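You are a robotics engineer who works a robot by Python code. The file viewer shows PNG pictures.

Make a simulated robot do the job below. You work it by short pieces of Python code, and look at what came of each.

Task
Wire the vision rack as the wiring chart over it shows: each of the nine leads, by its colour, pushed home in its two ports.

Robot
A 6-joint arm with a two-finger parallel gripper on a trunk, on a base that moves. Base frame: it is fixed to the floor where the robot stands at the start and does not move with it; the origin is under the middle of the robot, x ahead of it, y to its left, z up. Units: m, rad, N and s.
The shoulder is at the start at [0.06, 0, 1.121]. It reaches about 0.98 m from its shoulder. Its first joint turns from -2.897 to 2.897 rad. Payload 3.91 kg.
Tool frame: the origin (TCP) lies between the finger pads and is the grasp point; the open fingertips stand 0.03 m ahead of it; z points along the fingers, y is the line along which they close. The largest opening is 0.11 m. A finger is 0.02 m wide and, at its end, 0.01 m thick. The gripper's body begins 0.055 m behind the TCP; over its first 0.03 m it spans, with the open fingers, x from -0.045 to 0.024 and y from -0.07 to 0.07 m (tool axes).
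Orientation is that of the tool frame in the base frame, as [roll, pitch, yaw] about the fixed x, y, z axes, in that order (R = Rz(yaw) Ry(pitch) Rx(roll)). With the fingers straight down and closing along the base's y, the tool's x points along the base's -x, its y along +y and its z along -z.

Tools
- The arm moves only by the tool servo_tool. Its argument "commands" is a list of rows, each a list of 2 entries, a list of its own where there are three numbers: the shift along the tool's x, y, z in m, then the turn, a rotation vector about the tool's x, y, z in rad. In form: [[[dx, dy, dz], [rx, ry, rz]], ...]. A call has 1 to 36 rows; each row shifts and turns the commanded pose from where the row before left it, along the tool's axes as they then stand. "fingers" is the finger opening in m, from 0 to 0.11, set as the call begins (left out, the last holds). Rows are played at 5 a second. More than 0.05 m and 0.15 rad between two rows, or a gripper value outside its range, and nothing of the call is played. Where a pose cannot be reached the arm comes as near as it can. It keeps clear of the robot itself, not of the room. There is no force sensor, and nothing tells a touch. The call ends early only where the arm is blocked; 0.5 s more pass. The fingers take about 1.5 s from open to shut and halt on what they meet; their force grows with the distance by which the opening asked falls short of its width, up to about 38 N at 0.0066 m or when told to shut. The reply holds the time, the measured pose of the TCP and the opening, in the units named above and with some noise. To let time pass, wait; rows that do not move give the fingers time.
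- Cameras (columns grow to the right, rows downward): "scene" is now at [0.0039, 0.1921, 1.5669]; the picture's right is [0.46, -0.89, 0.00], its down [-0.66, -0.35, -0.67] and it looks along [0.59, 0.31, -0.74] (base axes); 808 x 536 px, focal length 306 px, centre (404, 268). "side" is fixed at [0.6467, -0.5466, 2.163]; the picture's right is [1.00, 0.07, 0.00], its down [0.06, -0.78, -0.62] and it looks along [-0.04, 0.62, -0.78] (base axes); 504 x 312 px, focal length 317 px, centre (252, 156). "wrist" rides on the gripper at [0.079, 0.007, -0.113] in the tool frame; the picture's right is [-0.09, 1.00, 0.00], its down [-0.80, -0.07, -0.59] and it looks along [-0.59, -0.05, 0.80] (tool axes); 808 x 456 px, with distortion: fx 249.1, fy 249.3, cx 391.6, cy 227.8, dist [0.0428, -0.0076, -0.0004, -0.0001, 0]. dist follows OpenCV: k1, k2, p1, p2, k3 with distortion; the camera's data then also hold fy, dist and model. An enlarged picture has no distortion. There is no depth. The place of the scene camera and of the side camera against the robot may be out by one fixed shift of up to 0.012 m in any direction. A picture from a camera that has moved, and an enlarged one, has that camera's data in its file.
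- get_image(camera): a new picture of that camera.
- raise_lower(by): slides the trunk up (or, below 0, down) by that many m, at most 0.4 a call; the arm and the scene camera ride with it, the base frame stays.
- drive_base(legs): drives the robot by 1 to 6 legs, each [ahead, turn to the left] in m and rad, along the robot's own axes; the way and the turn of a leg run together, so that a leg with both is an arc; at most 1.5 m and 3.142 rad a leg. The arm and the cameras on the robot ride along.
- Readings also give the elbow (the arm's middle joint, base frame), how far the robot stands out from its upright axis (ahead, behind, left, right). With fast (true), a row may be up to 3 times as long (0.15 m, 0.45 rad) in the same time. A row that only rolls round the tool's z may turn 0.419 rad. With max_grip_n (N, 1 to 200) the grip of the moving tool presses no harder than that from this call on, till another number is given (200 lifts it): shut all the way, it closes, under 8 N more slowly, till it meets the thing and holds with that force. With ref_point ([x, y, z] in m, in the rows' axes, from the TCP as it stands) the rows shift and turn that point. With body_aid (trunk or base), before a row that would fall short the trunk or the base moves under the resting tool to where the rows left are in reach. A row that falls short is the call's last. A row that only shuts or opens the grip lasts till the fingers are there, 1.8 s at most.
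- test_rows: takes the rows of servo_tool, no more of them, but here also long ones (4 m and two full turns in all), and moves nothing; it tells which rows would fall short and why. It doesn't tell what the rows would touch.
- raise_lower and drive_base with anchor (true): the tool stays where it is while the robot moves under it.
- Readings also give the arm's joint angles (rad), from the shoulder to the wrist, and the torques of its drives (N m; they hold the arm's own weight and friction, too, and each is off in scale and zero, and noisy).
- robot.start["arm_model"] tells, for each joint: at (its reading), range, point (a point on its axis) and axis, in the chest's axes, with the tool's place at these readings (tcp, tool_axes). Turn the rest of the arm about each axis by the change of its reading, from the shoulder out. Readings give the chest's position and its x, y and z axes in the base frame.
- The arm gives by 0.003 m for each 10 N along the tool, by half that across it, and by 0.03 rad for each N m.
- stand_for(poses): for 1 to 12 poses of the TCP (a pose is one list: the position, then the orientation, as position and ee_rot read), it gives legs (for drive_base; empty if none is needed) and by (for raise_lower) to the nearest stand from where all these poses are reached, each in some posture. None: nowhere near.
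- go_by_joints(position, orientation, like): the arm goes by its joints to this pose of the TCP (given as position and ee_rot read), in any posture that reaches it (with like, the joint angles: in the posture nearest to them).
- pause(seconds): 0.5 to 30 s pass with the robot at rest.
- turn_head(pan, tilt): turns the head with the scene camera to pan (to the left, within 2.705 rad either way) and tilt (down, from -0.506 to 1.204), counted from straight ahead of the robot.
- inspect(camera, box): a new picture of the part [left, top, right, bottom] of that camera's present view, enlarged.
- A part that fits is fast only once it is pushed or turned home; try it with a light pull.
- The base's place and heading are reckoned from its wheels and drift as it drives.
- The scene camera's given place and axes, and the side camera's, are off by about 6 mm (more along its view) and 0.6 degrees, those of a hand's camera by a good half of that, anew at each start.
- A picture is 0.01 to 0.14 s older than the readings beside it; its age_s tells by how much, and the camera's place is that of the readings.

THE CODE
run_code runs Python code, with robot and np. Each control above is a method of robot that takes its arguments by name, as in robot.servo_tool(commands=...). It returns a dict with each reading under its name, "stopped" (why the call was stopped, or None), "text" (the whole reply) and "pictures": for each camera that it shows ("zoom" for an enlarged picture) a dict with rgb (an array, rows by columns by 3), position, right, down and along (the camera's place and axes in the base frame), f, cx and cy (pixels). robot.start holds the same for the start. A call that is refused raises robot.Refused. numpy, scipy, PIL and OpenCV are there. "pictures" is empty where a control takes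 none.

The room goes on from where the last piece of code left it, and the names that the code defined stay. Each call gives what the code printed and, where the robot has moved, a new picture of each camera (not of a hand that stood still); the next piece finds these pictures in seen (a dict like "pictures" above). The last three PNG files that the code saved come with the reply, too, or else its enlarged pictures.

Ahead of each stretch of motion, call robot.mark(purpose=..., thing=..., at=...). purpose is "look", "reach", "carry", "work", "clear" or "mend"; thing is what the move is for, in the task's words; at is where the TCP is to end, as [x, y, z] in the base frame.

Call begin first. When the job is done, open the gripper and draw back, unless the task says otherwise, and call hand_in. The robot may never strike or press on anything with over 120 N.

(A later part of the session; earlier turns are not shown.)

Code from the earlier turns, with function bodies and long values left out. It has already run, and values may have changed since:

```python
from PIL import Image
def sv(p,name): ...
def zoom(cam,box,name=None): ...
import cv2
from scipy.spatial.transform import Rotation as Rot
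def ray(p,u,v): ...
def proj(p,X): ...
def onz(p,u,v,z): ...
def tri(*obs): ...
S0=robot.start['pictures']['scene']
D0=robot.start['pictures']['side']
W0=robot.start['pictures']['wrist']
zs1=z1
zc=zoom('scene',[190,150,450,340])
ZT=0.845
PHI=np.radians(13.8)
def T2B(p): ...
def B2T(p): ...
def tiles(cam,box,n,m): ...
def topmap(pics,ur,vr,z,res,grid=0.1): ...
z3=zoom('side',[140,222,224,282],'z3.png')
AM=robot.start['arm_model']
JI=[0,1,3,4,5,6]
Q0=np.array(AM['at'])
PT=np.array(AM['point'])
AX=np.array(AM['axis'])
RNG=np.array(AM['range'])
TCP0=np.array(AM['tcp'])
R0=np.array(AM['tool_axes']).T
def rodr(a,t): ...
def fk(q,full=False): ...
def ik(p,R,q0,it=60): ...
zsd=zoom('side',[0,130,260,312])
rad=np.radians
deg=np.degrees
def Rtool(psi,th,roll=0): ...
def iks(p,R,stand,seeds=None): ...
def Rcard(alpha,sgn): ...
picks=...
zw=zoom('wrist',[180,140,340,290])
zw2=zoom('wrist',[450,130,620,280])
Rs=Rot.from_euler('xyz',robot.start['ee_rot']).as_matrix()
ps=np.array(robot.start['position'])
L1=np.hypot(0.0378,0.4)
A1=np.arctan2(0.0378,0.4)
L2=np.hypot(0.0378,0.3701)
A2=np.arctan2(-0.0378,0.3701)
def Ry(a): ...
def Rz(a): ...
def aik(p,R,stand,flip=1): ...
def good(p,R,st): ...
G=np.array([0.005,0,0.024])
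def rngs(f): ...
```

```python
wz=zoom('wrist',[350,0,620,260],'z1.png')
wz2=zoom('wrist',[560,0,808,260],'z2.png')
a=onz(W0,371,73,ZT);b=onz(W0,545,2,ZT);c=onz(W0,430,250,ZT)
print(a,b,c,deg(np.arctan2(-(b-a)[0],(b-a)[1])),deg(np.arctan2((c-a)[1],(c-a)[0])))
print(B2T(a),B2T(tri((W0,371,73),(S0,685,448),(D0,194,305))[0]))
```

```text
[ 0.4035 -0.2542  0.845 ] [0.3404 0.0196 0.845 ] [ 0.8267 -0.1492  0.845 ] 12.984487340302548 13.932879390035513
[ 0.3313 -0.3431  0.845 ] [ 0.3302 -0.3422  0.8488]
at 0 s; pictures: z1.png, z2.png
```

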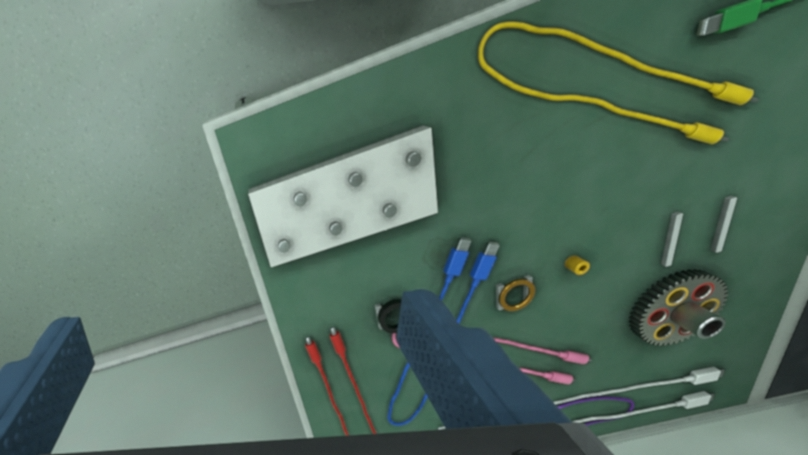

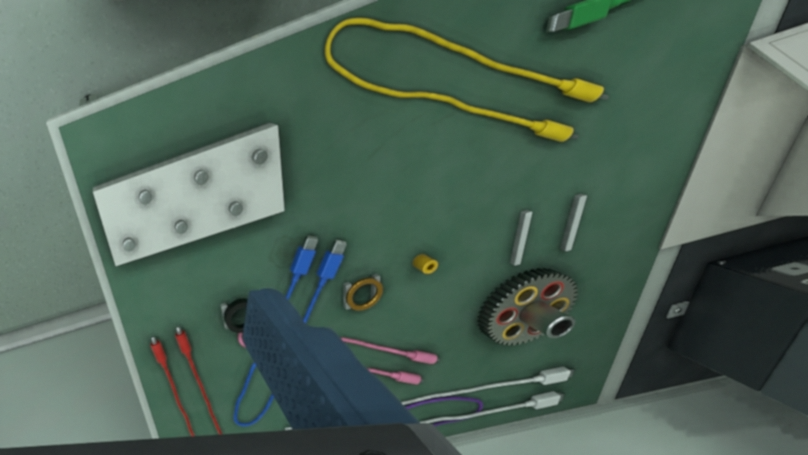

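```python
ZT=0.849
tu,tv=0.13,0.58
ch=np.hypot(tu,tv);ca=np.arctan2(tv,tu);h=2*ca-np.pi/2;dl=np.pi/2-h;L=ch*(dl/2)/np.sin(dl/2)
legs=[[0,float(h+PHI)],[float(L),float(dl)]];print(legs)
Rc=Rcard(30,1)
robot.mark(purpose='reach',thing='card standing before the vision rack',at=[float(x) for x in T2B([0.62,0.485,1.105])])
r=robot.drive_base(legs=legs)
print(r['text'])
r=robot.turn_head(pan=-1.45,tilt=0.84)
print(r['text'])
```

```text
[[0, 1.3706642408367706], [0.5992341991603469, 0.4409875227333435]]
time_s: 7.9
position: [0.1328, 1.0807, 1.2491]
ee_rot: [3.141, 0.0, -1.343]
width: 0.1102
joint angles: [0.529, 0.087, 0.0, 1.754, 0.0, 1.299, -0.529]
joint torques: [0.02, -12.61, -0.97, -8.9, -0.16, -0.23, 0.24]
elbow: [0.0252, 0.7306, 1.5155]
trunk travel left (down, up): [-0.546, 0.064]
robot x, y, heading: [0.0189, 0.6044, 1.795]
stands out: [0.493, 0.26, 0.275, 0.292]
chest position: [0.0152, 0.6041, 1.1205]
chest axes: [[-0.2246, 0.9745, -0.0005], [-0.9745, -0.2246, 0.0], [-0.0002, 0.0005, 1.0]]
head pan, tilt: [0.483, 0.84]
time_s: 10.2
position: [0.1332, 1.0808, 1.2469]
ee_rot: [3.141, 0.0, -1.343]
width: 0.1102
joint angles: [0.529, 0.087, 0.0, 1.754, 0.0, 1.299, -0.529]
joint torques: [0.26, -12.49, -1.16, -9.16, -0.16, -0.15, 0.24]
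elbow: [0.0236, 0.7311, 1.5145]
trunk travel left (down, up): [-0.546, 0.064]
robot x, y, heading: [0.0188, 0.6044, 1.795]
stands out: [0.492, 0.26, 0.263, 0.292]
chest position: [0.0153, 0.6036, 1.1205]
chest axes: [[-0.2241, 0.9746, -0.0001], [-0.9746, -0.2241, 0.0], [0.0, 0.0001, 1.0]]
head pan, tilt: [-1.45, 0.84]
at 10 s; pictures: scene, wrist, side
```

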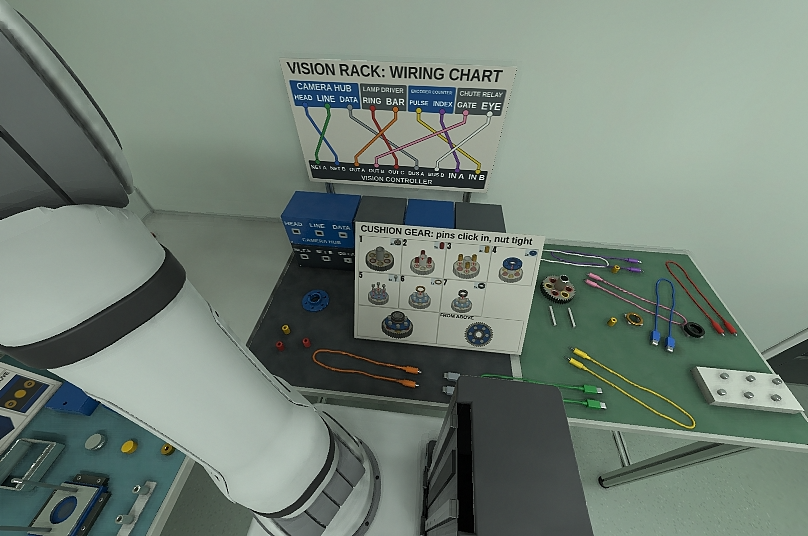

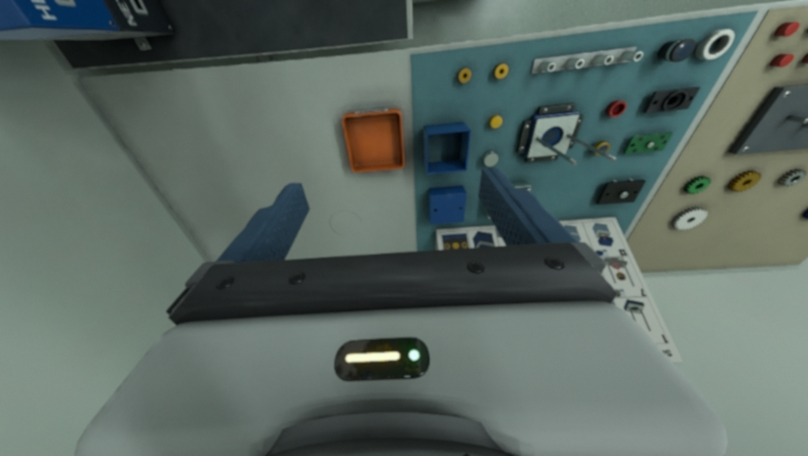

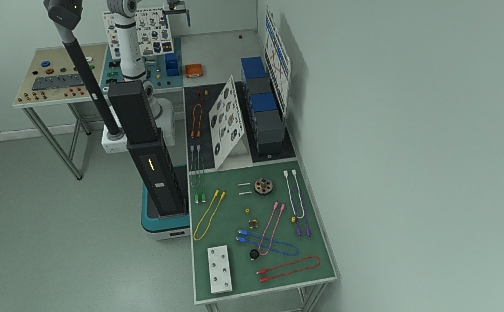

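```python
S1=seen['scene'];print({k:v for k,v in S1.items() if k!='rgb'})
TS1=tiles('scene',[240,170,808,450],4,3)
Image.fromarray(topmap([S1]+TS1,(0.25,1.0),(-0.4,1.05),ZT,0.001)).save('m1.png')
zc1=zoom('scene',[340,205,560,365],'z1.png')
zr1=zoom('scene',[265,180,400,275],'z2.png')
```

```text
{'position': array([-0.0283,  0.5253,  1.5669]), 'right': array([ 0.3396, -0.9406,  0.0001]), 'down': array([-0.6999, -0.2527, -0.668 ]), 'along': array([ 0.6283,  0.2268, -0.7441]), 'f': 306.5, 'cx': 404.0, 'cy': 268.0, 'age_s': 0.048}
at 10 s; pictures: m1.png, z1.png, z2.png
```

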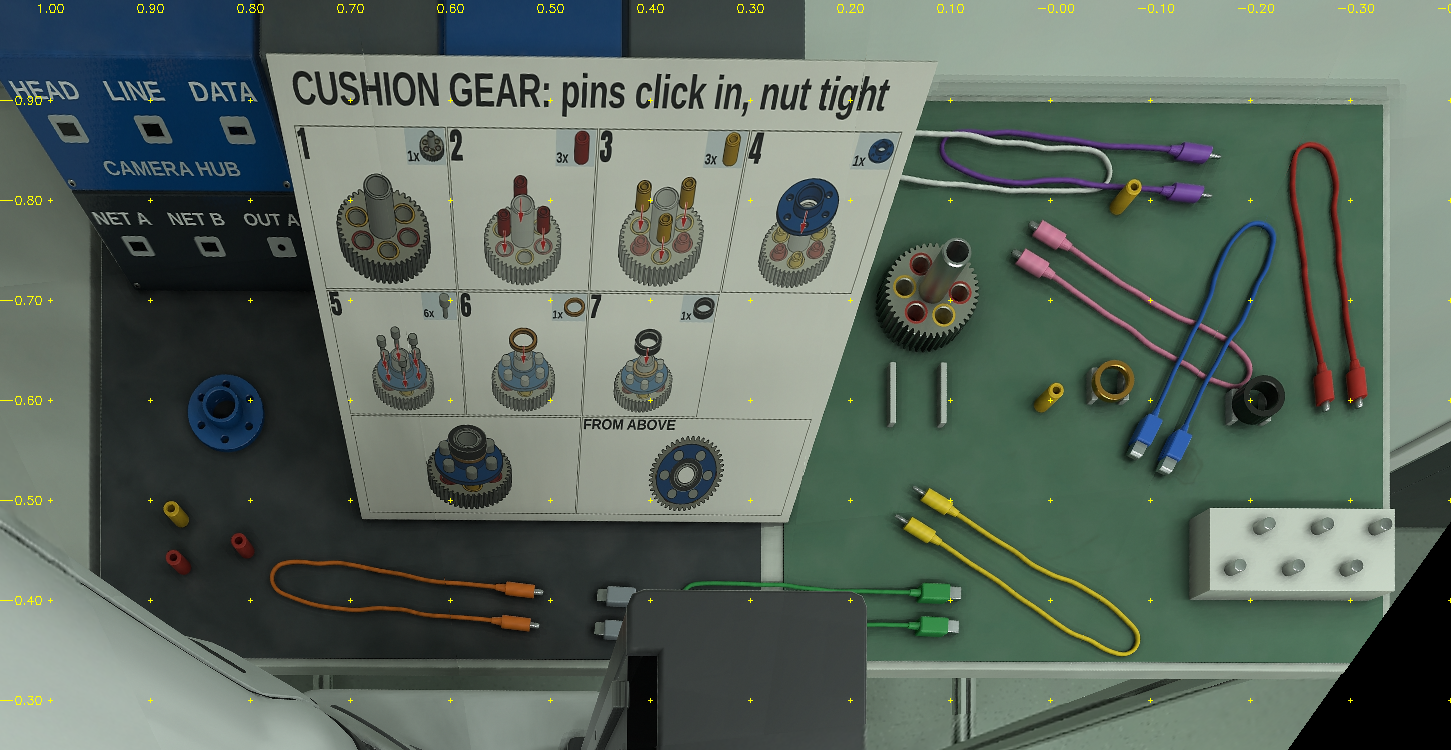

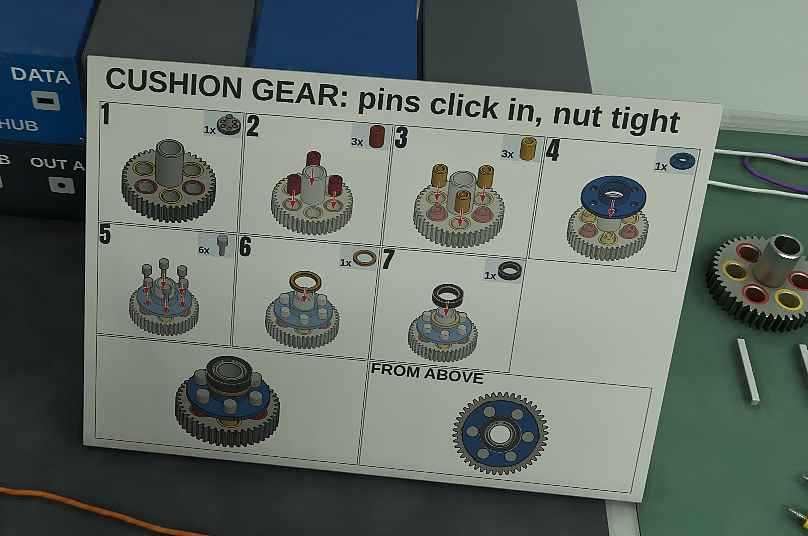

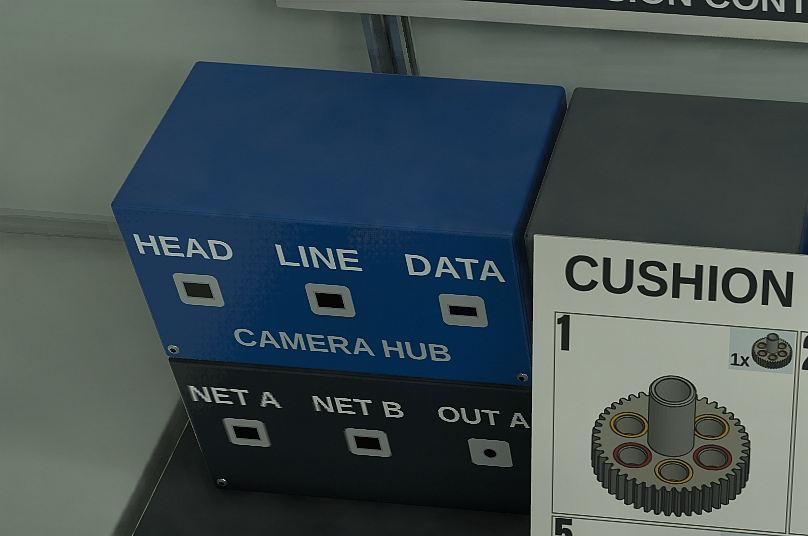

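```python
rs=[robot.get_image(camera='wrist') for i in range(8)]
print(rs[0]['text']);print(rs[0].keys())
for r in rs:
    p=r['pictures']['wrist'];print(r.get('position'),r.get('ee_rot'),r.get('joint angles'),p['position'],p['along'],p['right'])
for nm,a,b,c in [('TL',(88,56),(251,114),(201,13)),('TR',(724,104),(712,183),(236,178)),('BR',(642,501),(665,501),(156,287)),('BL',(83,445),(258,417),(136,125))]:
    X,e=tri((zc1,*a),(zc,*b),(zs1,*c));print(nm,B2T(X),e, B2T(onz(zc1,*a,X[2])))
```

```text
taken
dict_keys(['stopped', 'text', 'taken', 'pictures'])
None None None [0.1424 1.0037 1.359 ] [-0.082   0.5887 -0.8041] [-0.9904 -0.1384 -0.0004]
None None None [0.1424 1.0037 1.359 ] [-0.082   0.5887 -0.8041] [-0.9904 -0.1384 -0.0004]
None None None [0.1424 1.0037 1.359 ] [-0.082   0.5887 -0.8041] [-0.9904 -0.1384 -0.0004]
None None None [0.1424 1.0037 1.359 ] [-0.082   0.5887 -0.8041] [-0.9904 -0.1384 -0.0004]
None None None [0.1424 1.0037 1.359 ] [-0.082   0.5887 -0.8041] [-0.9904 -0.1384 -0.0004]
None None None [0.1424 1.0037 1.359 ] [-0.082   0.5887 -0.8041] [-0.9904 -0.1384 -0.0004]
None None None [0.1424 1.0037 1.359 ] [-0.082   0.5887 -0.8041] [-0.9904 -0.1384 -0.0004]
None None None [0.1424 1.0037 1.359 ] [-0.082   0.5887 -0.8041] [-0.9904 -0.1384 -0.0004]
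TL [0.6222 0.6872 1.1193] [0.0053, 0.0072, 0.004] [0.6262 0.6832 1.1193]
TR [0.6231 0.2659 1.1177] [0.0022, 0.004, 0.0039] [0.6241 0.2633 1.1177]
BR [0.473  0.2667 0.8579] [0.0021, 0.0053, 0.0044] [0.4746 0.2648 0.8579]
BL [0.4734 0.6899 0.8546] [0.0053, 0.0077, 0.0035] [0.4781 0.6871 0.8546]
at 10 s; pictures: none, as the robot has not moved
```

```python
for i in range(4):
    r=robot.pause(seconds=0.5);p=robot.get_image(camera='wrist')['pictures']['wrist']
    print(r['position'],r['ee_rot'],r['joint angles'],r['chest position'],r['robot x, y, heading'],p['position'],p['along'],p['right'])
    Rm=Rot.from_euler('xyz',r['ee_rot']).as_matrix()
    print('   ',Rm.T@(p['position']-r['position']),Rm.T@p['along'],Rm.T@p['right'])
LAST=r
```

```text
[0.1332, 1.0807, 1.247] [-3.14, 0.0, -1.343] [0.529, 0.087, 0.0, 1.754, 0.0, 1.299, -0.529] [0.0153, 0.6036, 1.1205] [0.0188, 0.6044, 1.795] [0.1424 1.0037 1.359 ] [-0.0819  0.5887 -0.8041] [-0.9904 -0.1384 -0.0004]
    [ 0.0771  0.0082 -0.112 ] [-0.592  -0.0519  0.8042] [-0.0888  0.9961 -0.0012]
[0.1332, 1.0808, 1.2469] [3.141, 0.0, -1.343] [0.529, 0.087, 0.0, 1.754, 0.0, 1.299, -0.529] [0.0153, 0.6036, 1.1205] [0.0188, 0.6044, 1.795] [0.1424 1.0037 1.359 ] [-0.0819  0.5887 -0.8041] [-0.9904 -0.1384 -0.0004]
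    [ 0.0772  0.0085 -0.1121] [-0.592  -0.0536  0.8041] [-0.0888  0.9961  0.001 ]
[0.1332, 1.0807, 1.2469] [3.141, 0.0, -1.343] [0.529, 0.087, 0.0, 1.754, 0.0, 1.299, -0.529] [0.0153, 0.6036, 1.1205] [0.0188, 0.6044, 1.795] [0.1424 1.0037 1.359 ] [-0.0819  0.5887 -0.8041] [-0.9904 -0.1384 -0.0004]
    [ 0.0771  0.0085 -0.1121] [-0.592  -0.0536  0.8041] [-0.0888  0.9961  0.001 ]
[0.1332, 1.0807, 1.247] [3.141, 0.0, -1.343] [0.529, 0.087, 0.0, 1.754, 0.0, 1.299, -0.529] [0.0153, 0.6036, 1.1205] [0.0188, 0.6044, 1.795] [0.1424 1.0037 1.359 ] [-0.0819  0.5887 -0.8041] [-0.9904 -0.1384 -0.0004]
    [ 0.0771  0.0085 -0.112 ] [-0.592  -0.0536  0.8041] [-0.0888  0.9961  0.001 ]
at 12 s; pictures: scene, wrist, side
```

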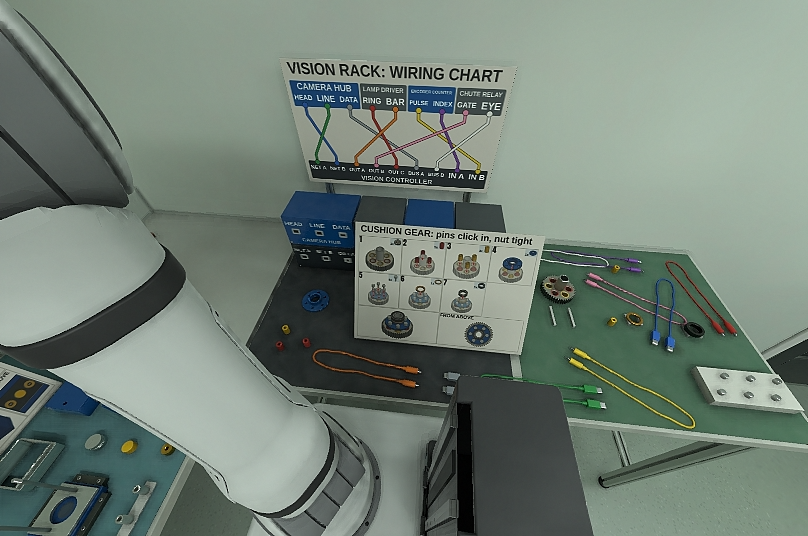

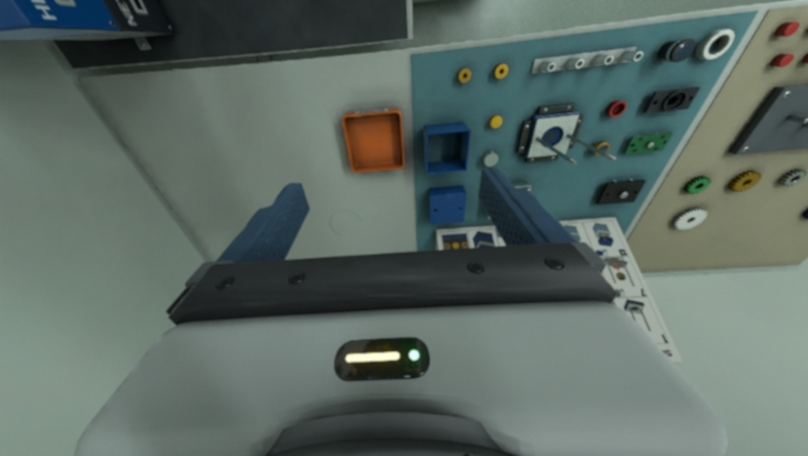

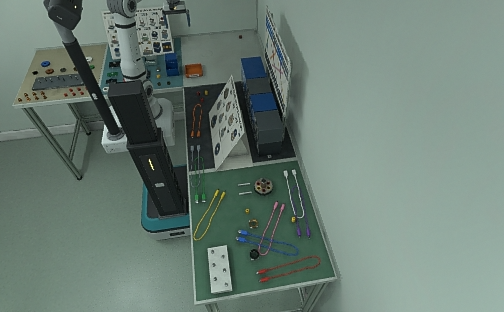

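```python
from scipy.spatial.transform import Slerp, RotationSpline
from scipy.interpolate import PchipInterpolator, CubicSpline
# table frame <-> reported frame (PHI, TOFF)
TOFF=np.zeros(3)
def T2B(p): return np.asarray(p,float)@Rz(PHI).T+TOFF
def B2T(p): return (np.asarray(p,float)-TOFF)@Rz(PHI)
def meas(r=None):
    r=r or LAST
    return B2T(r['position']),Rz(PHI).T@Rot.from_euler('xyz',r['ee_rot']).as_matrix()
def chest(r=None):
    r=r or LAST
    return B2T(r['chest position']),Rz(PHI).T@np.array(r['chest axes']).T
def fkT(r=None):
    r=r or LAST
    c,C=chest(r);p,R=fk(np.array(r['joint angles']));return c+C@p,C@R
def stand(r=None):
    c,C=chest(r);return (c[0],c[1],deg(np.arctan2(C[1,0],C[0,0])),c[2])
CMD=fkT()
def plan(wps,start=None,step=0.04,rstep=0.12,blend=0.06,ease=True):
    """wps: list of (p,R); corners are rounded; returns poses, one per row"""
    pts=[start or CMD]+[(np.array(p,float),R) for p,R in wps]
    seg=[max(np.linalg.norm(b[0]-a[0]),Rot.from_matrix(a[1].T@b[1]).magnitude()*step/rstep,1e-6) for a,b in zip(pts[:-1],pts[1:])]
    s=np.r_[0,np.cumsum(seg)];sl=Slerp(s,Rot.from_matrix([R for p,R in pts]));P=np.array([p for p,R in pts])
    lin=lambda t:(np.array([np.interp(t,s,P[:,k]) for k in range(3)]),sl(np.clip(t,0,s[-1])))
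    def at(t):
        for i in range(1,len(s)-1):
            b=min(blend,0.45*seg[i-1],0.45*seg[i])
            if abs(t-s[i])<b:
                w=(t-s[i]+b)/(2*b);(p0,r0),(p1,r1),(p2,r2)=lin(s[i]-b),lin(s[i]),lin(s[i]+b)
                ra=Slerp([0,1],Rot.concatenate([r0,r1]))(w);rb=Slerp([0,1],Rot.concatenate([r1,r2]))(w)
                return (1-w)**2*p0+2*w*(1-w)*p1+w*w*p2,Slerp([0,1],Rot.concatenate([ra,rb]))(w).as_matrix()
        p,r=lin(t);return p,r.as_matrix()
    n=1
    while True:
        w=np.array([min(1,(i+1)/2.5,(n-i)/3.) for i in range(n)]) if ease else np.ones(n)
        if s[-1]/w.sum()*w.max()<=step: break
        n+=1
    ts=np.cumsum(w)/w.sum()*s[-1]
    return [at(t) for t in ts]
def rows_of(poses,start=None):
    p0,Ra=start or CMD;rows=[]
    for p,R in poses:
        rows.append([[float(x) for x in Ra.T@(p-p0)],[float(x) for x in Rot.from_matrix(Ra.T@R).as_rotvec()]]);p0,Ra=p,R
    return rows
def check(poses,st=None,show=False):
    st=st or stand();Q=[];D=[]
    for p,R in poses:
        q,d=aik(p,R,st);D.append(d);Q.append(q if q is not None else np.full(7,np.nan))
    Q=np.array(Q)
    if show:
        for (p,R),q,d in zip(poses,Q,D): print(p,np.round(q[JI],2),round(d,3))
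    print('n',len(poses),'dmax %.3f'%max(D),'qmin',np.round(np.nanmin(Q,0)[JI],2),'qmax',np.round(np.nanmax(Q,0)[JI],2),'dq',np.round(np.nanmax(np.abs(np.diff(Q,axis=0)),0)[JI],2) if len(Q)>1 else '','UNREACH' if np.isnan(Q).any() else '')
    return Q
def report():
    p,R=meas();pf,Rf=fkT()
    print('t',LAST['time_s'],'cmd',CMD[0],'meas-cmd mm',np.round((p-CMD[0])*1e3,1),'fk-cmd',np.round((pf-CMD[0])*1e3,1),'rot mrad',np.round(Rot.from_matrix(R@CMD[1].T).as_rotvec()*1e3,1),'w',LAST['width'],'\n  q',LAST['joint angles'],'tq',LAST['joint torques'],'stand',np.round(stand(),4),'stopped',LAST['stopped'])
def play(poses,fingers=None,quiet=False,**kw):
    global CMD,LAST
    for i in range(0,len(poses),36):
        ch=poses[i:i+36];a=dict(commands=rows_of(ch),**kw)
        if fingers is not None and i==0: a['fingers']=float(fingers)
        LAST=robot.servo_tool(**a);CMD=ch[-1]
        if LAST['stopped']:
            print('STOPPED',LAST['text']);report();CMD=fkT();raise RuntimeError('stopped')
    if not quiet: report()
    return LAST
def go(wps,fingers=None,kw={},**k): return play(plan(wps,**k),fingers,**kw)
def grip(w,**kw): return play([CMD],w,**kw)
def mark(purpose,thing,p): robot.mark(purpose=purpose,thing=thing,at=[round(float(x),4) for x in T2B(p)])
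print(CMD[0],stand())
Rc=Rcard(30,1);Pc=np.array([0.6236,0.470,1.111])
ps=plan([(Pc-0.065*Rc[:,2],Rc)]);check(ps)
check(plan([(Pc,Rc),(Pc+[-0.02,0,0.06],Rc),(Pc+[0.0,0.5,0.06],Rc),(Pc+[0.025,0.73,0.05],Rc),(Pc+[0.025,0.73,0],Rc),(Pc+[0.025,0.73,0]-0.05*Rc[:,2],Rc)],start=ps[-1]))
mark('reach','card standing before the vision rack',Pc)
play(ps,0.05);print(LAST['text']);print(LAST['pictures'].keys())
```

```text
[0.3871 1.0185 1.2484] (np.float64(0.15883714947704886), np.float64(0.5825270894525041), np.float64(89.14952602204613), np.float64(1.1205))
n 18 dmax 0.685 qmin [ 0.57 -0.05  1.16  0.02  1.25 -1.91] qmax [ 2.04  0.73  2.    0.29  1.93 -0.57] dq [0.13 0.1  0.14 0.05 0.09 0.13] 
n 26 dmax 0.760 qmin [ 0.89  0.43  0.58  0.26  1.45 -1.93] qmax [ 2.04  1.05  1.64  0.72  1.88 -0.81] dq [0.07 0.11 0.21 0.04 0.09 0.1 ] 
t 16.3 cmd [0.6517 0.4375 1.1597] meas-cmd mm [ 0.5 -1.  -0.1] fk-cmd [ 0.9 -1.8 -0.2] rot mrad [ 0.1  3.3 -2.5] w 0.05 
  q [2.044, 0.731, 0.0, 1.159, 0.258, 1.932, -1.908] tq [0.32, -24.16, -1.26, -7.99, 0.07, 0.41, 0.22] stand [ 0.1594  0.5818 89.1551  1.1206] stopped None
time_s: 16.3
position: [0.5293, 0.5795, 1.1596]
ee_rot: [2.55, 0.447, -1.615]
width: 0.05
joint angles: [2.044, 0.731, 0.0, 1.159, 0.258, 1.932, -1.908]
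joint torques: [0.32, -24.16, -1.26, -7.99, 0.07, 0.41, 0.22]
elbow: [0.2902, 0.5928, 1.3947]
joints allow a turn about the tool's z of: [4.887, -1.047]
trunk travel left (down, up): [-0.546, 0.064]
robot x, y, heading: [0.0188, 0.6044, 1.795]
stands out: [0.26, 0.302, 0.263, 0.652]
chest position: [0.016, 0.603, 1.1206]
chest axes: [[-0.2242, 0.9746, 0.0001], [-0.9746, -0.2242, 0.0002], [0.0002, 0.0, 1.0]]
head pan, tilt: [-1.45, 0.84]
dict_keys([])
at 16 s; pictures: scene, wrist, side
```

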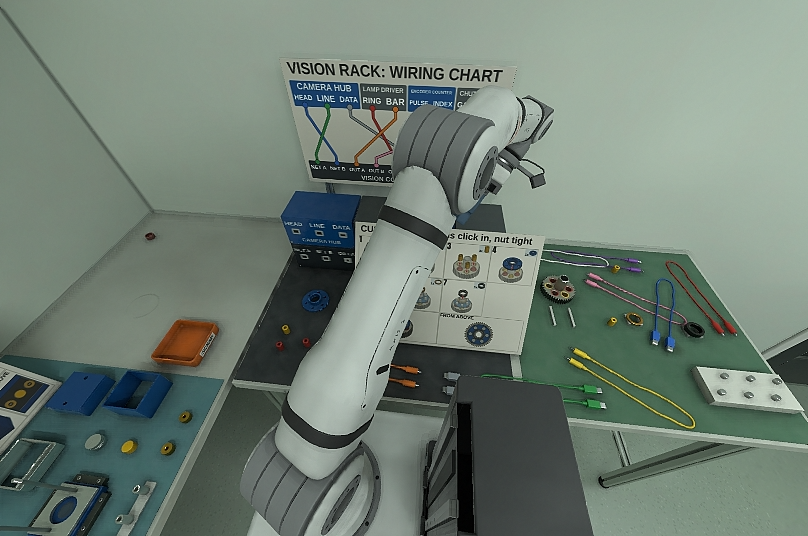

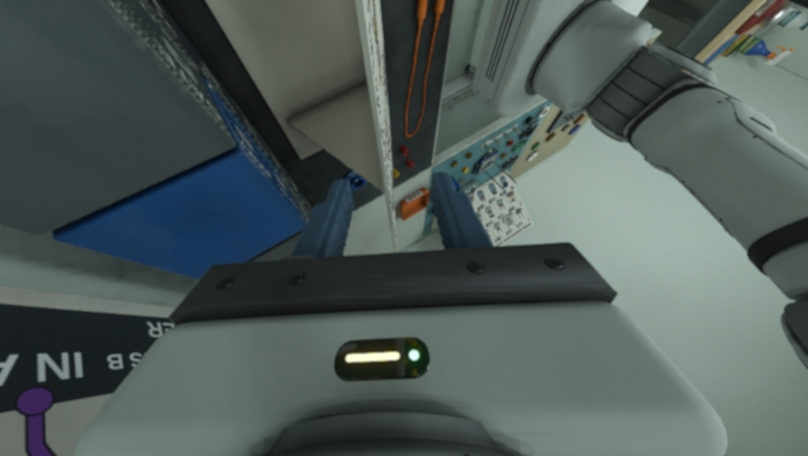

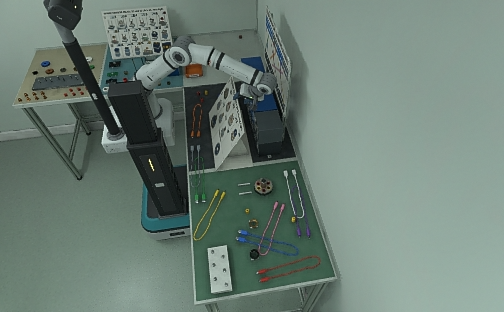

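```python
def toT(p):
    q=dict(p);Rm=Rz(PHI).T
    q['position']=B2T(p['position'])
    for k in('right','down','along'): q[k]=Rm@np.array(p[k])
    return q
def zT(cam,box,name=None): return toT(zoom(cam,box,name))
def onplane(p,u,v,p0,n):
    o,d=ray(p,u,v);return o+d*np.dot(np.array(p0)-o,n)/np.dot(d,n)
w=zT('wrist',[250,0,530,270],'z1.png')
img=w['rgb'].copy()
for v in np.arange(0.40,0.69,0.02):
    for off,c in((0,(255,0,0)),(-0.006,(0,255,0))):
        X=np.array([0.624,v,1.118])+off*np.array([-0.866,0,0.5]);q=proj(w,X);cv2.circle(img,(int(q[0]),int(q[1])),2,c,-1)
Image.fromarray(img).save('z2.png')
```

```text
at 16 s; pictures: z1.png, z2.png
```

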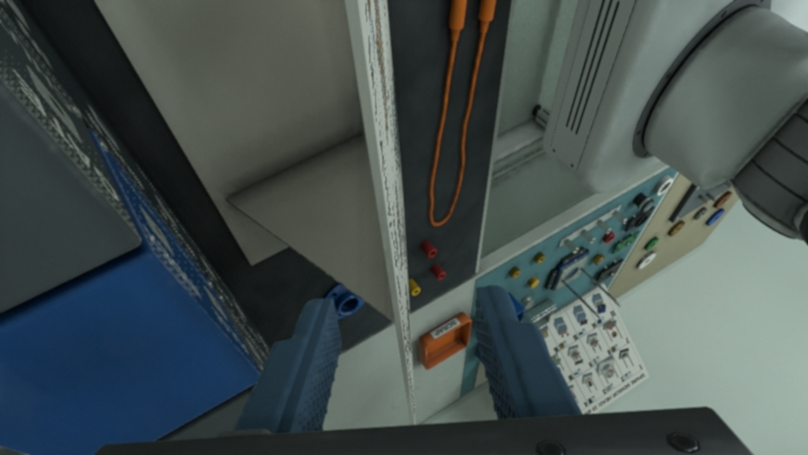

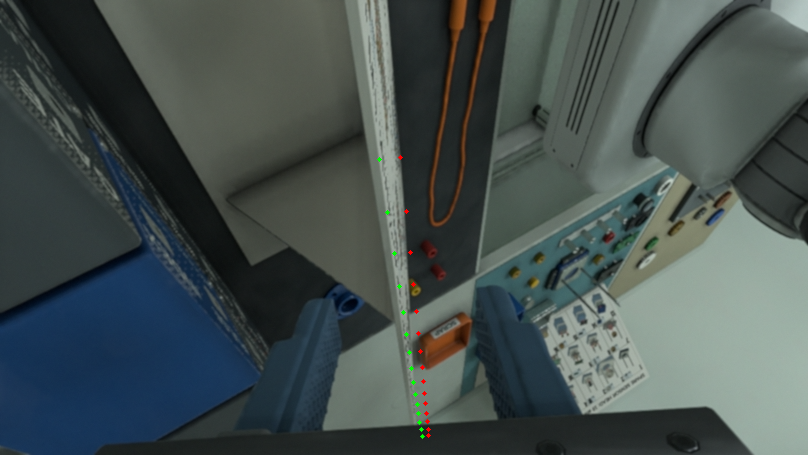

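```python
nrm=np.array([-0.866,0,0.5])
Pc=np.array([0.6236,0.470,1.111])-0.0055*nrm;Rc=Rz(rad(-0.7))@Rcard(30,1)
go([(Pc,Rc)],step=0.025)
grip(0.0)
mark('carry','card standing before the vision rack',Pc+[0.022,0.725,0])
go([(Pc+[-0.006,0,0.018],Rc)],step=0.012)
zoom('side',[190,70,300,180],'z1.png');
```

```text
t 17.5 cmd [0.6284 0.47   1.1082] meas-cmd mm [ 0.3 -1.7 -1. ] fk-cmd [ 0.9 -1.1 -0.4] rot mrad [3.8 5.  2.1] w 0.05 
  q [2.016, 0.679, 0.0, 1.4, 0.267, 1.742, -1.925] tq [-0.2, -22.7, -0.97, -8.72, 0.09, 0.44, 0.22] stand [ 0.1594  0.5818 89.1564  1.1206] stopped None
t 19.3 cmd [0.6284 0.47   1.1082] meas-cmd mm [ 0.4 -1.3 -0.8] fk-cmd [ 0.5 -0.6 -0. ] rot mrad [-1.2 -1.   0.6] w 0.0026 
  q [2.016, 0.675, 0.0, 1.405, 0.269, 1.737, -1.927] tq [0.37, -23.32, -1.22, -8.34, 0.24, 0.81, 0.3] stand [ 0.1593  0.5817 89.1564  1.1206] stopped None
t 20.2 cmd [0.6224 0.47   1.1262] meas-cmd mm [ 0.2 -3.3  0.4] fk-cmd [ 0.5 -2.2  1.3] rot mrad [-1.7 -2.7  1.7] w 0.0026 
  q [2.023, 0.642, 0.0, 1.407, 0.267, 1.765, -1.925] tq [0.13, -22.37, -1.63, -8.47, 0.22, 0.9, 0.3] stand [ 0.1593  0.5817 89.1564  1.1206] stopped None
at 20 s; pictures: scene, wrist, side, z1.png
```

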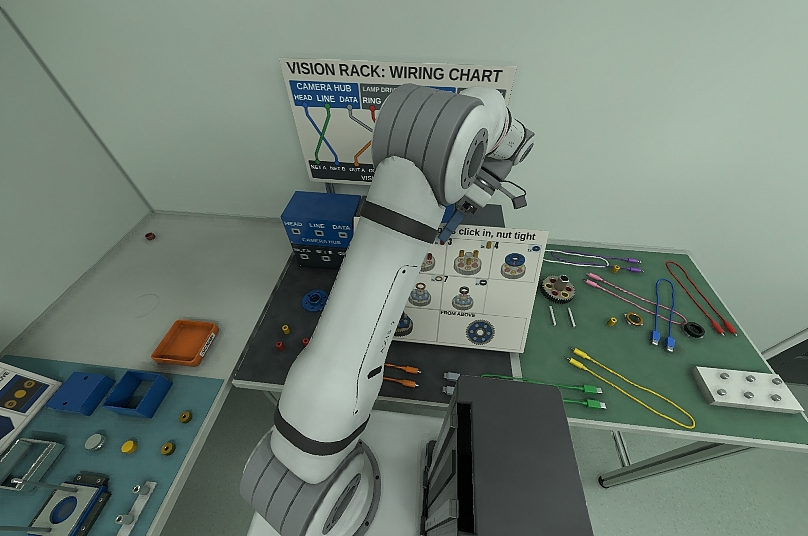

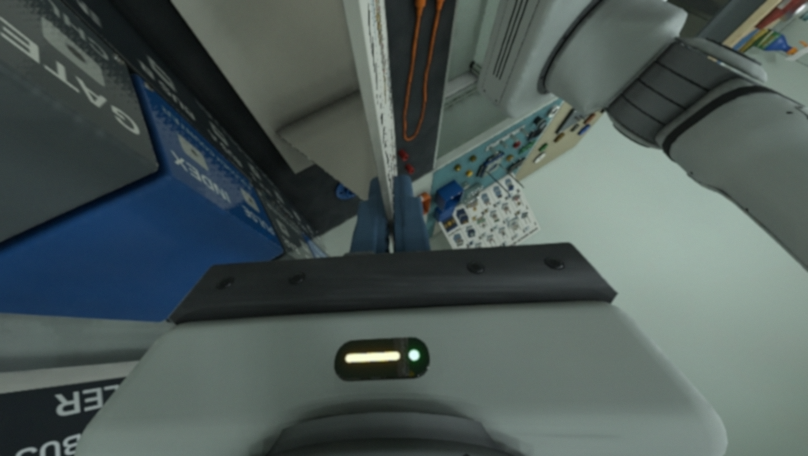

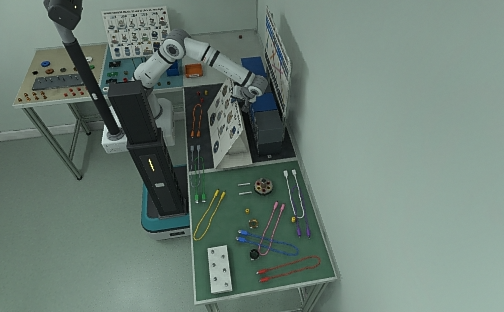

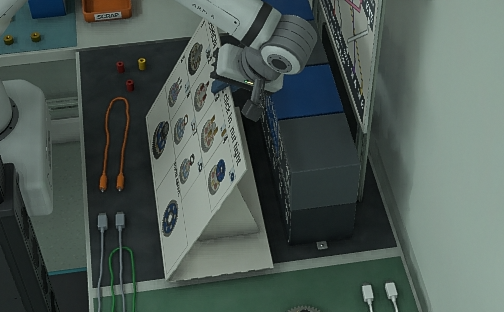

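```python
Ppark=Pc+[0.022,0.73,0]
ps=plan([(Pc+[-0.02,0.02,0.075],Rc),(Pc+[-0.01,0.45,0.075],Rc),(Ppark+[0,0,0.06],Rc),(Ppark+[0,0,0.02],Rc)],step=0.035);check(ps)
play(ps)
zoom('side',[170,10,300,120],'z1.png');
zoom('scene',[60,170,330,400],'z2.png');
```

```text
n 26 dmax 0.759 qmin [ 0.89  0.41  0.59  0.27  1.46 -1.91] qmax [ 2.02  1.04  1.63  0.72  1.82 -0.77] dq [0.06 0.09 0.17 0.03 0.04 0.08] 
t 25.9 cmd [0.6504 1.2    1.1282] meas-cmd mm [ 0.6 -1.7 -0. ] fk-cmd [ 0.7 -0.   0.5] rot mrad [-1.7 -2.7  1.7] w 0.0026 
  q [0.89, 1.035, 0.0, 0.663, 0.723, 1.497, -0.829] tq [-0.04, -29.92, -1.03, -10.35, 1.02, 0.05, 0.35] stand [ 0.1594  0.5822 89.162   1.1206] stopped None
at 26 s; pictures: scene, wrist, side, z1.png, z2.png
```

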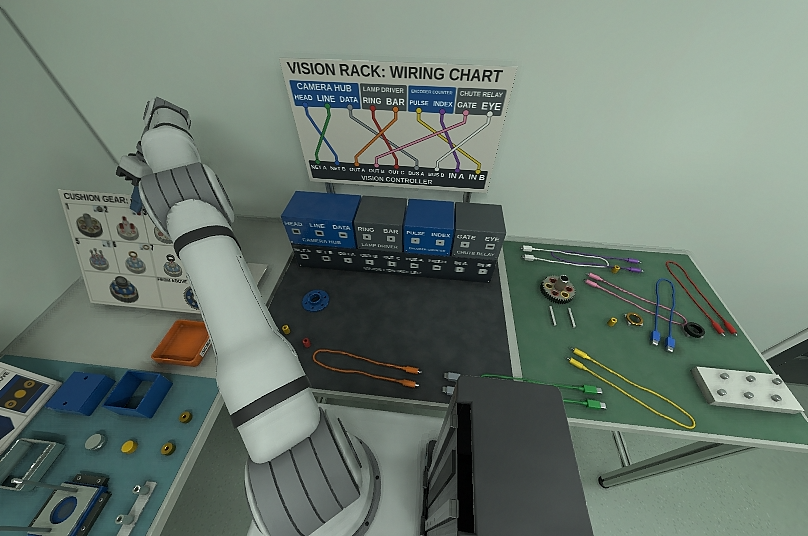

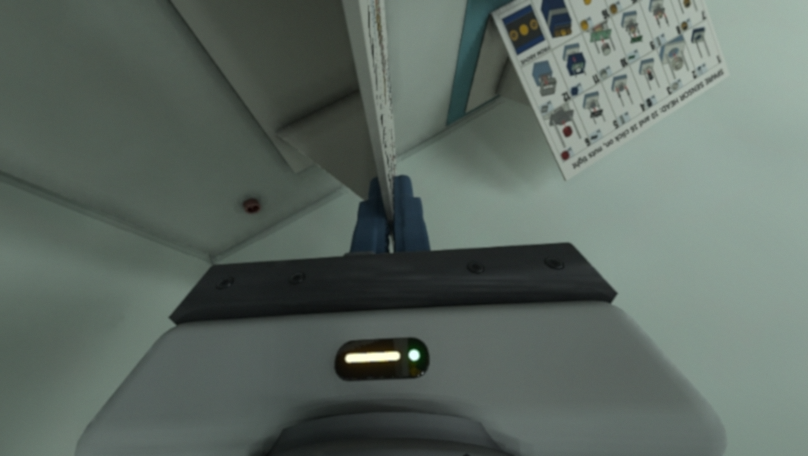

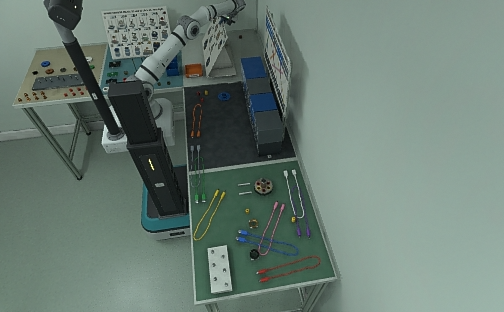

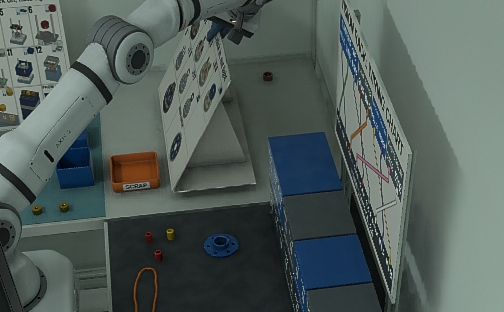

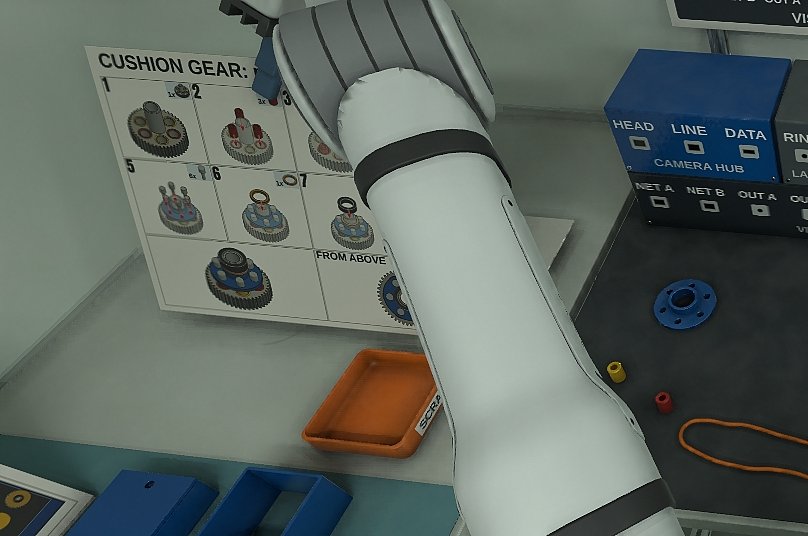

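```python
go([(Ppark+[0,0,-0.002],Rc)],step=0.012)
mark('clear','card standing before the vision rack',Ppark-0.05*Rc[:,2])
grip(0.045)
RK1=[zT('scene',b,'z%d.png'%(i+1)) for i,b in enumerate([[275,200,410,290],[385,205,520,295]])]
zoom('side',[170,10,300,120],'z3.png');
```

```text
t 27.0 cmd [0.6504 1.2    1.1062] meas-cmd mm [ 1.4 -0.7  1.5] fk-cmd [ 1.6 -1.2  1. ] rot mrad [-1.2 -1.   2.6] w 0.0026 
  q [0.892, 1.042, 0.0, 0.707, 0.726, 1.461, -0.862] tq [0.4, -29.89, -1.05, -9.73, 1.32, -0.15, 0.16] stand [ 0.1594  0.5822 89.162   1.1206] stopped None
t 27.9 cmd [0.6504 1.2    1.1062] meas-cmd mm [ 1.  -0.9  1.2] fk-cmd [ 0.1 -0.7  0.6] rot mrad [ 0.2 -3.3  1.7] w 0.0443 
  q [0.89, 1.038, 0.0, 0.716, 0.726, 1.456, -0.866] tq [-0.13, -27.67, -1.39, -9.38, 0.68, 0.0, 0.21] stand [ 0.1593  0.5821 89.162   1.1206] stopped None
at 28 s; pictures: scene, wrist, side, z1.png, z2.png, z3.png
```

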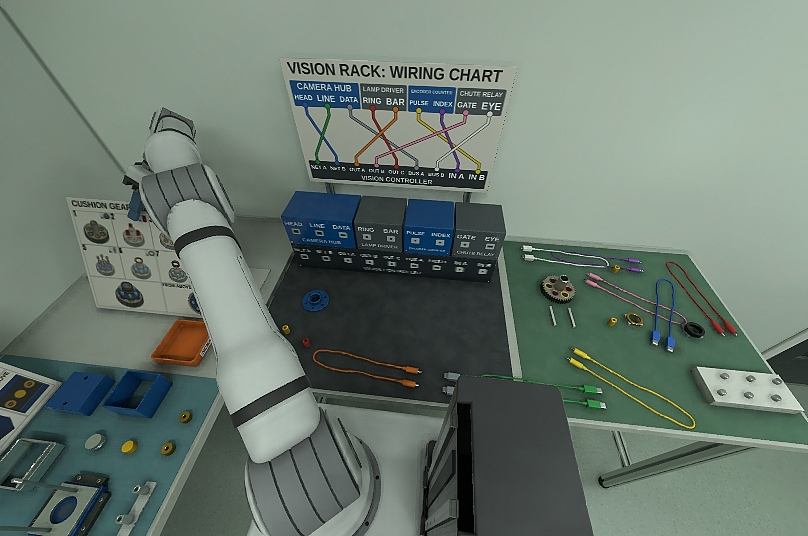

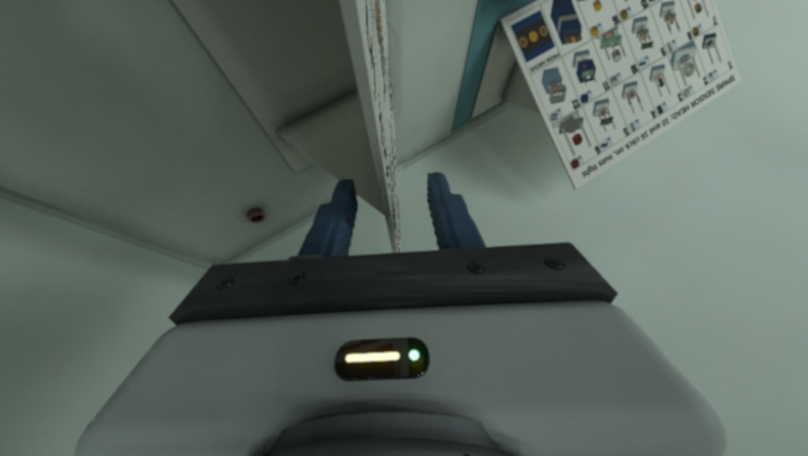

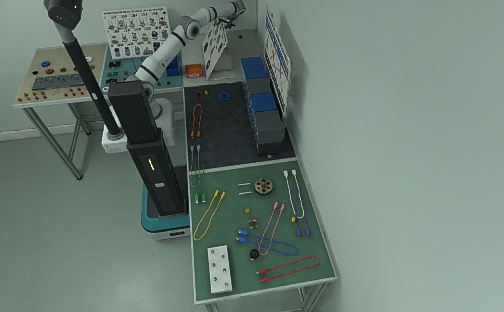

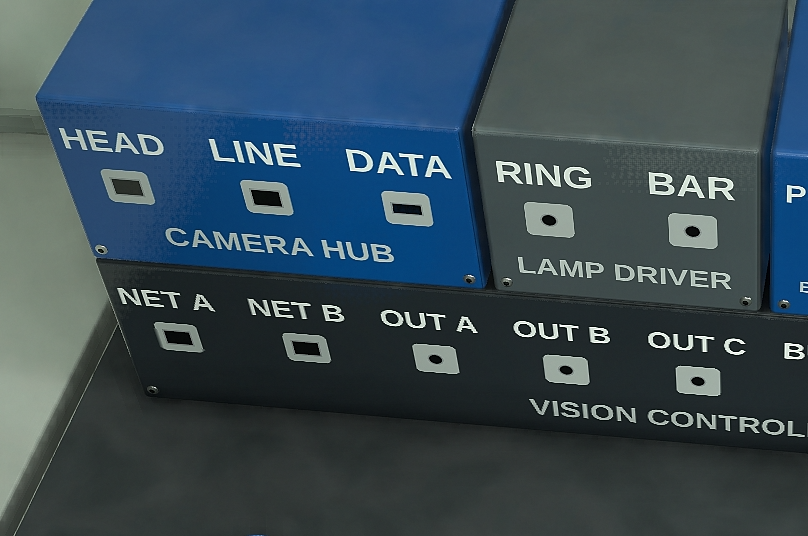

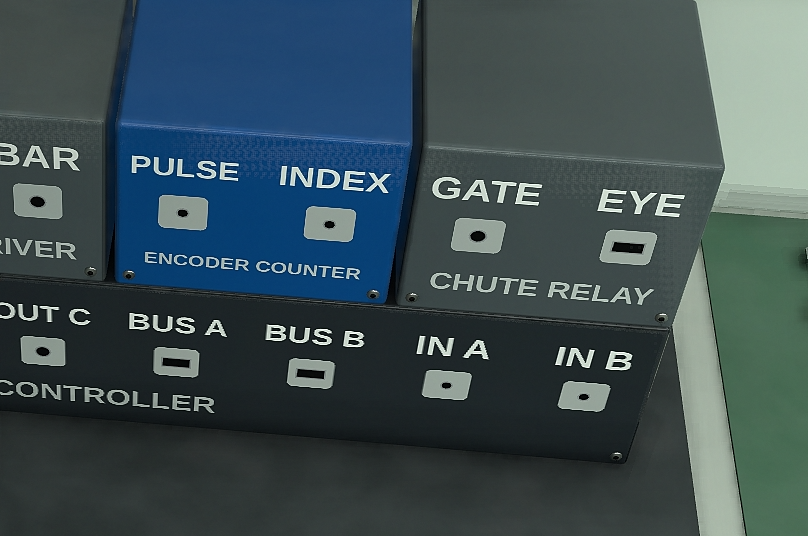

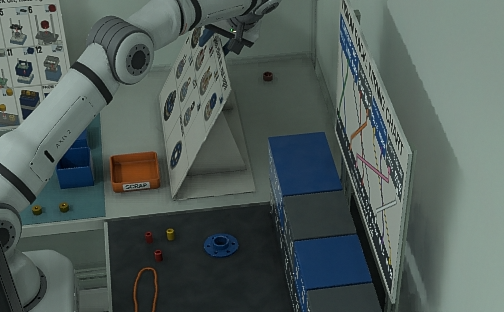

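```python
A,B=RK1
b0=onz(A,146,400,ZT);b1=onz(A,800,455,ZT);b2=onz(B,0,413,ZT);b3=onz(B,622,464,ZT);print(b0,b1,b2,b3)
d=b0-b3;d/=np.linalg.norm(d);nf=np.array([d[1],-d[0],0]);print(nf)
pix={'HEAD':(A,127.5,187),'LINE':(A,266.5,198),'DATA':(A,407,209),'RING':(A,549,220),'BAR':(A,693,231),'PULSE':(B,183,213),'INDEX':(B,330,224.5),'GATE':(B,478,236),'EYE':(B,628.5,247.5),
'NET A':(A,178.5,337.5),'NET B':(A,306.5,348),'OUT A':(A,435.5,359),'OUT B':(A,566,370),'OUT C':(A,698,381),'BUS A':(B,176,362.5),'BUS B':(B,310.5,374),'IN A':(B,446.5,385.5),'IN B':(B,584,397)}
P1={k:onplane(*v,b0,nf) for k,v in pix.items()}
for k,v in P1.items(): print(k,v)
print('top front edge',onplane(A,38,98,b0,nf),onplane(B,724,165,b0,nf))
zcT=toT(zc)
print('tri HEAD',tri(pix['HEAD'],(zcT,160,140)),'NET A',tri(pix['NET A'],(zcT,194.5,211.5)))
zoom('scene',[275,50,525,200],'z1.png');
```

```text
[0.7074 0.9142 0.849 ] [0.7059 0.5661 0.849 ] [0.7062 0.6416 0.849 ] [0.7058 0.3233 0.849 ]
[ 1.     -0.0027  0.    ]
HEAD [0.7073 0.8832 1.001 ]
LINE [0.7071 0.8168 1.0006]
DATA [0.7069 0.7503 1.0003]
RING [0.7067 0.6838 1.    ]
BAR [0.7066 0.6171 0.9998]
PULSE [0.7064 0.5506 0.9992]
INDEX [0.7062 0.484  0.9988]
GATE [0.706  0.4176 0.9986]
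EYE [0.7058 0.351  0.9984]
NET A [0.7073 0.8838 0.9   ]
NET B [0.7071 0.8173 0.8998]
OUT A [0.7069 0.7509 0.8994]
OUT B [0.7067 0.6844 0.899 ]
OUT C [0.7066 0.6177 0.8987]
BUS A [0.7064 0.5512 0.8982]
BUS B [0.7062 0.4847 0.8977]
IN A [0.706  0.4181 0.8973]
IN B [0.7058 0.3514 0.897 ]
top front edge [0.7074 0.9111 1.051 ] [0.7058 0.3217 1.0501]
tri HEAD (array([0.6766, 0.8675, 1.0221]), [0.0055, 0.0055]) NET A (array([0.6782, 0.8696, 0.9225]), [0.0063, 0.0063])
at 28 s; pictures: z1.png
```

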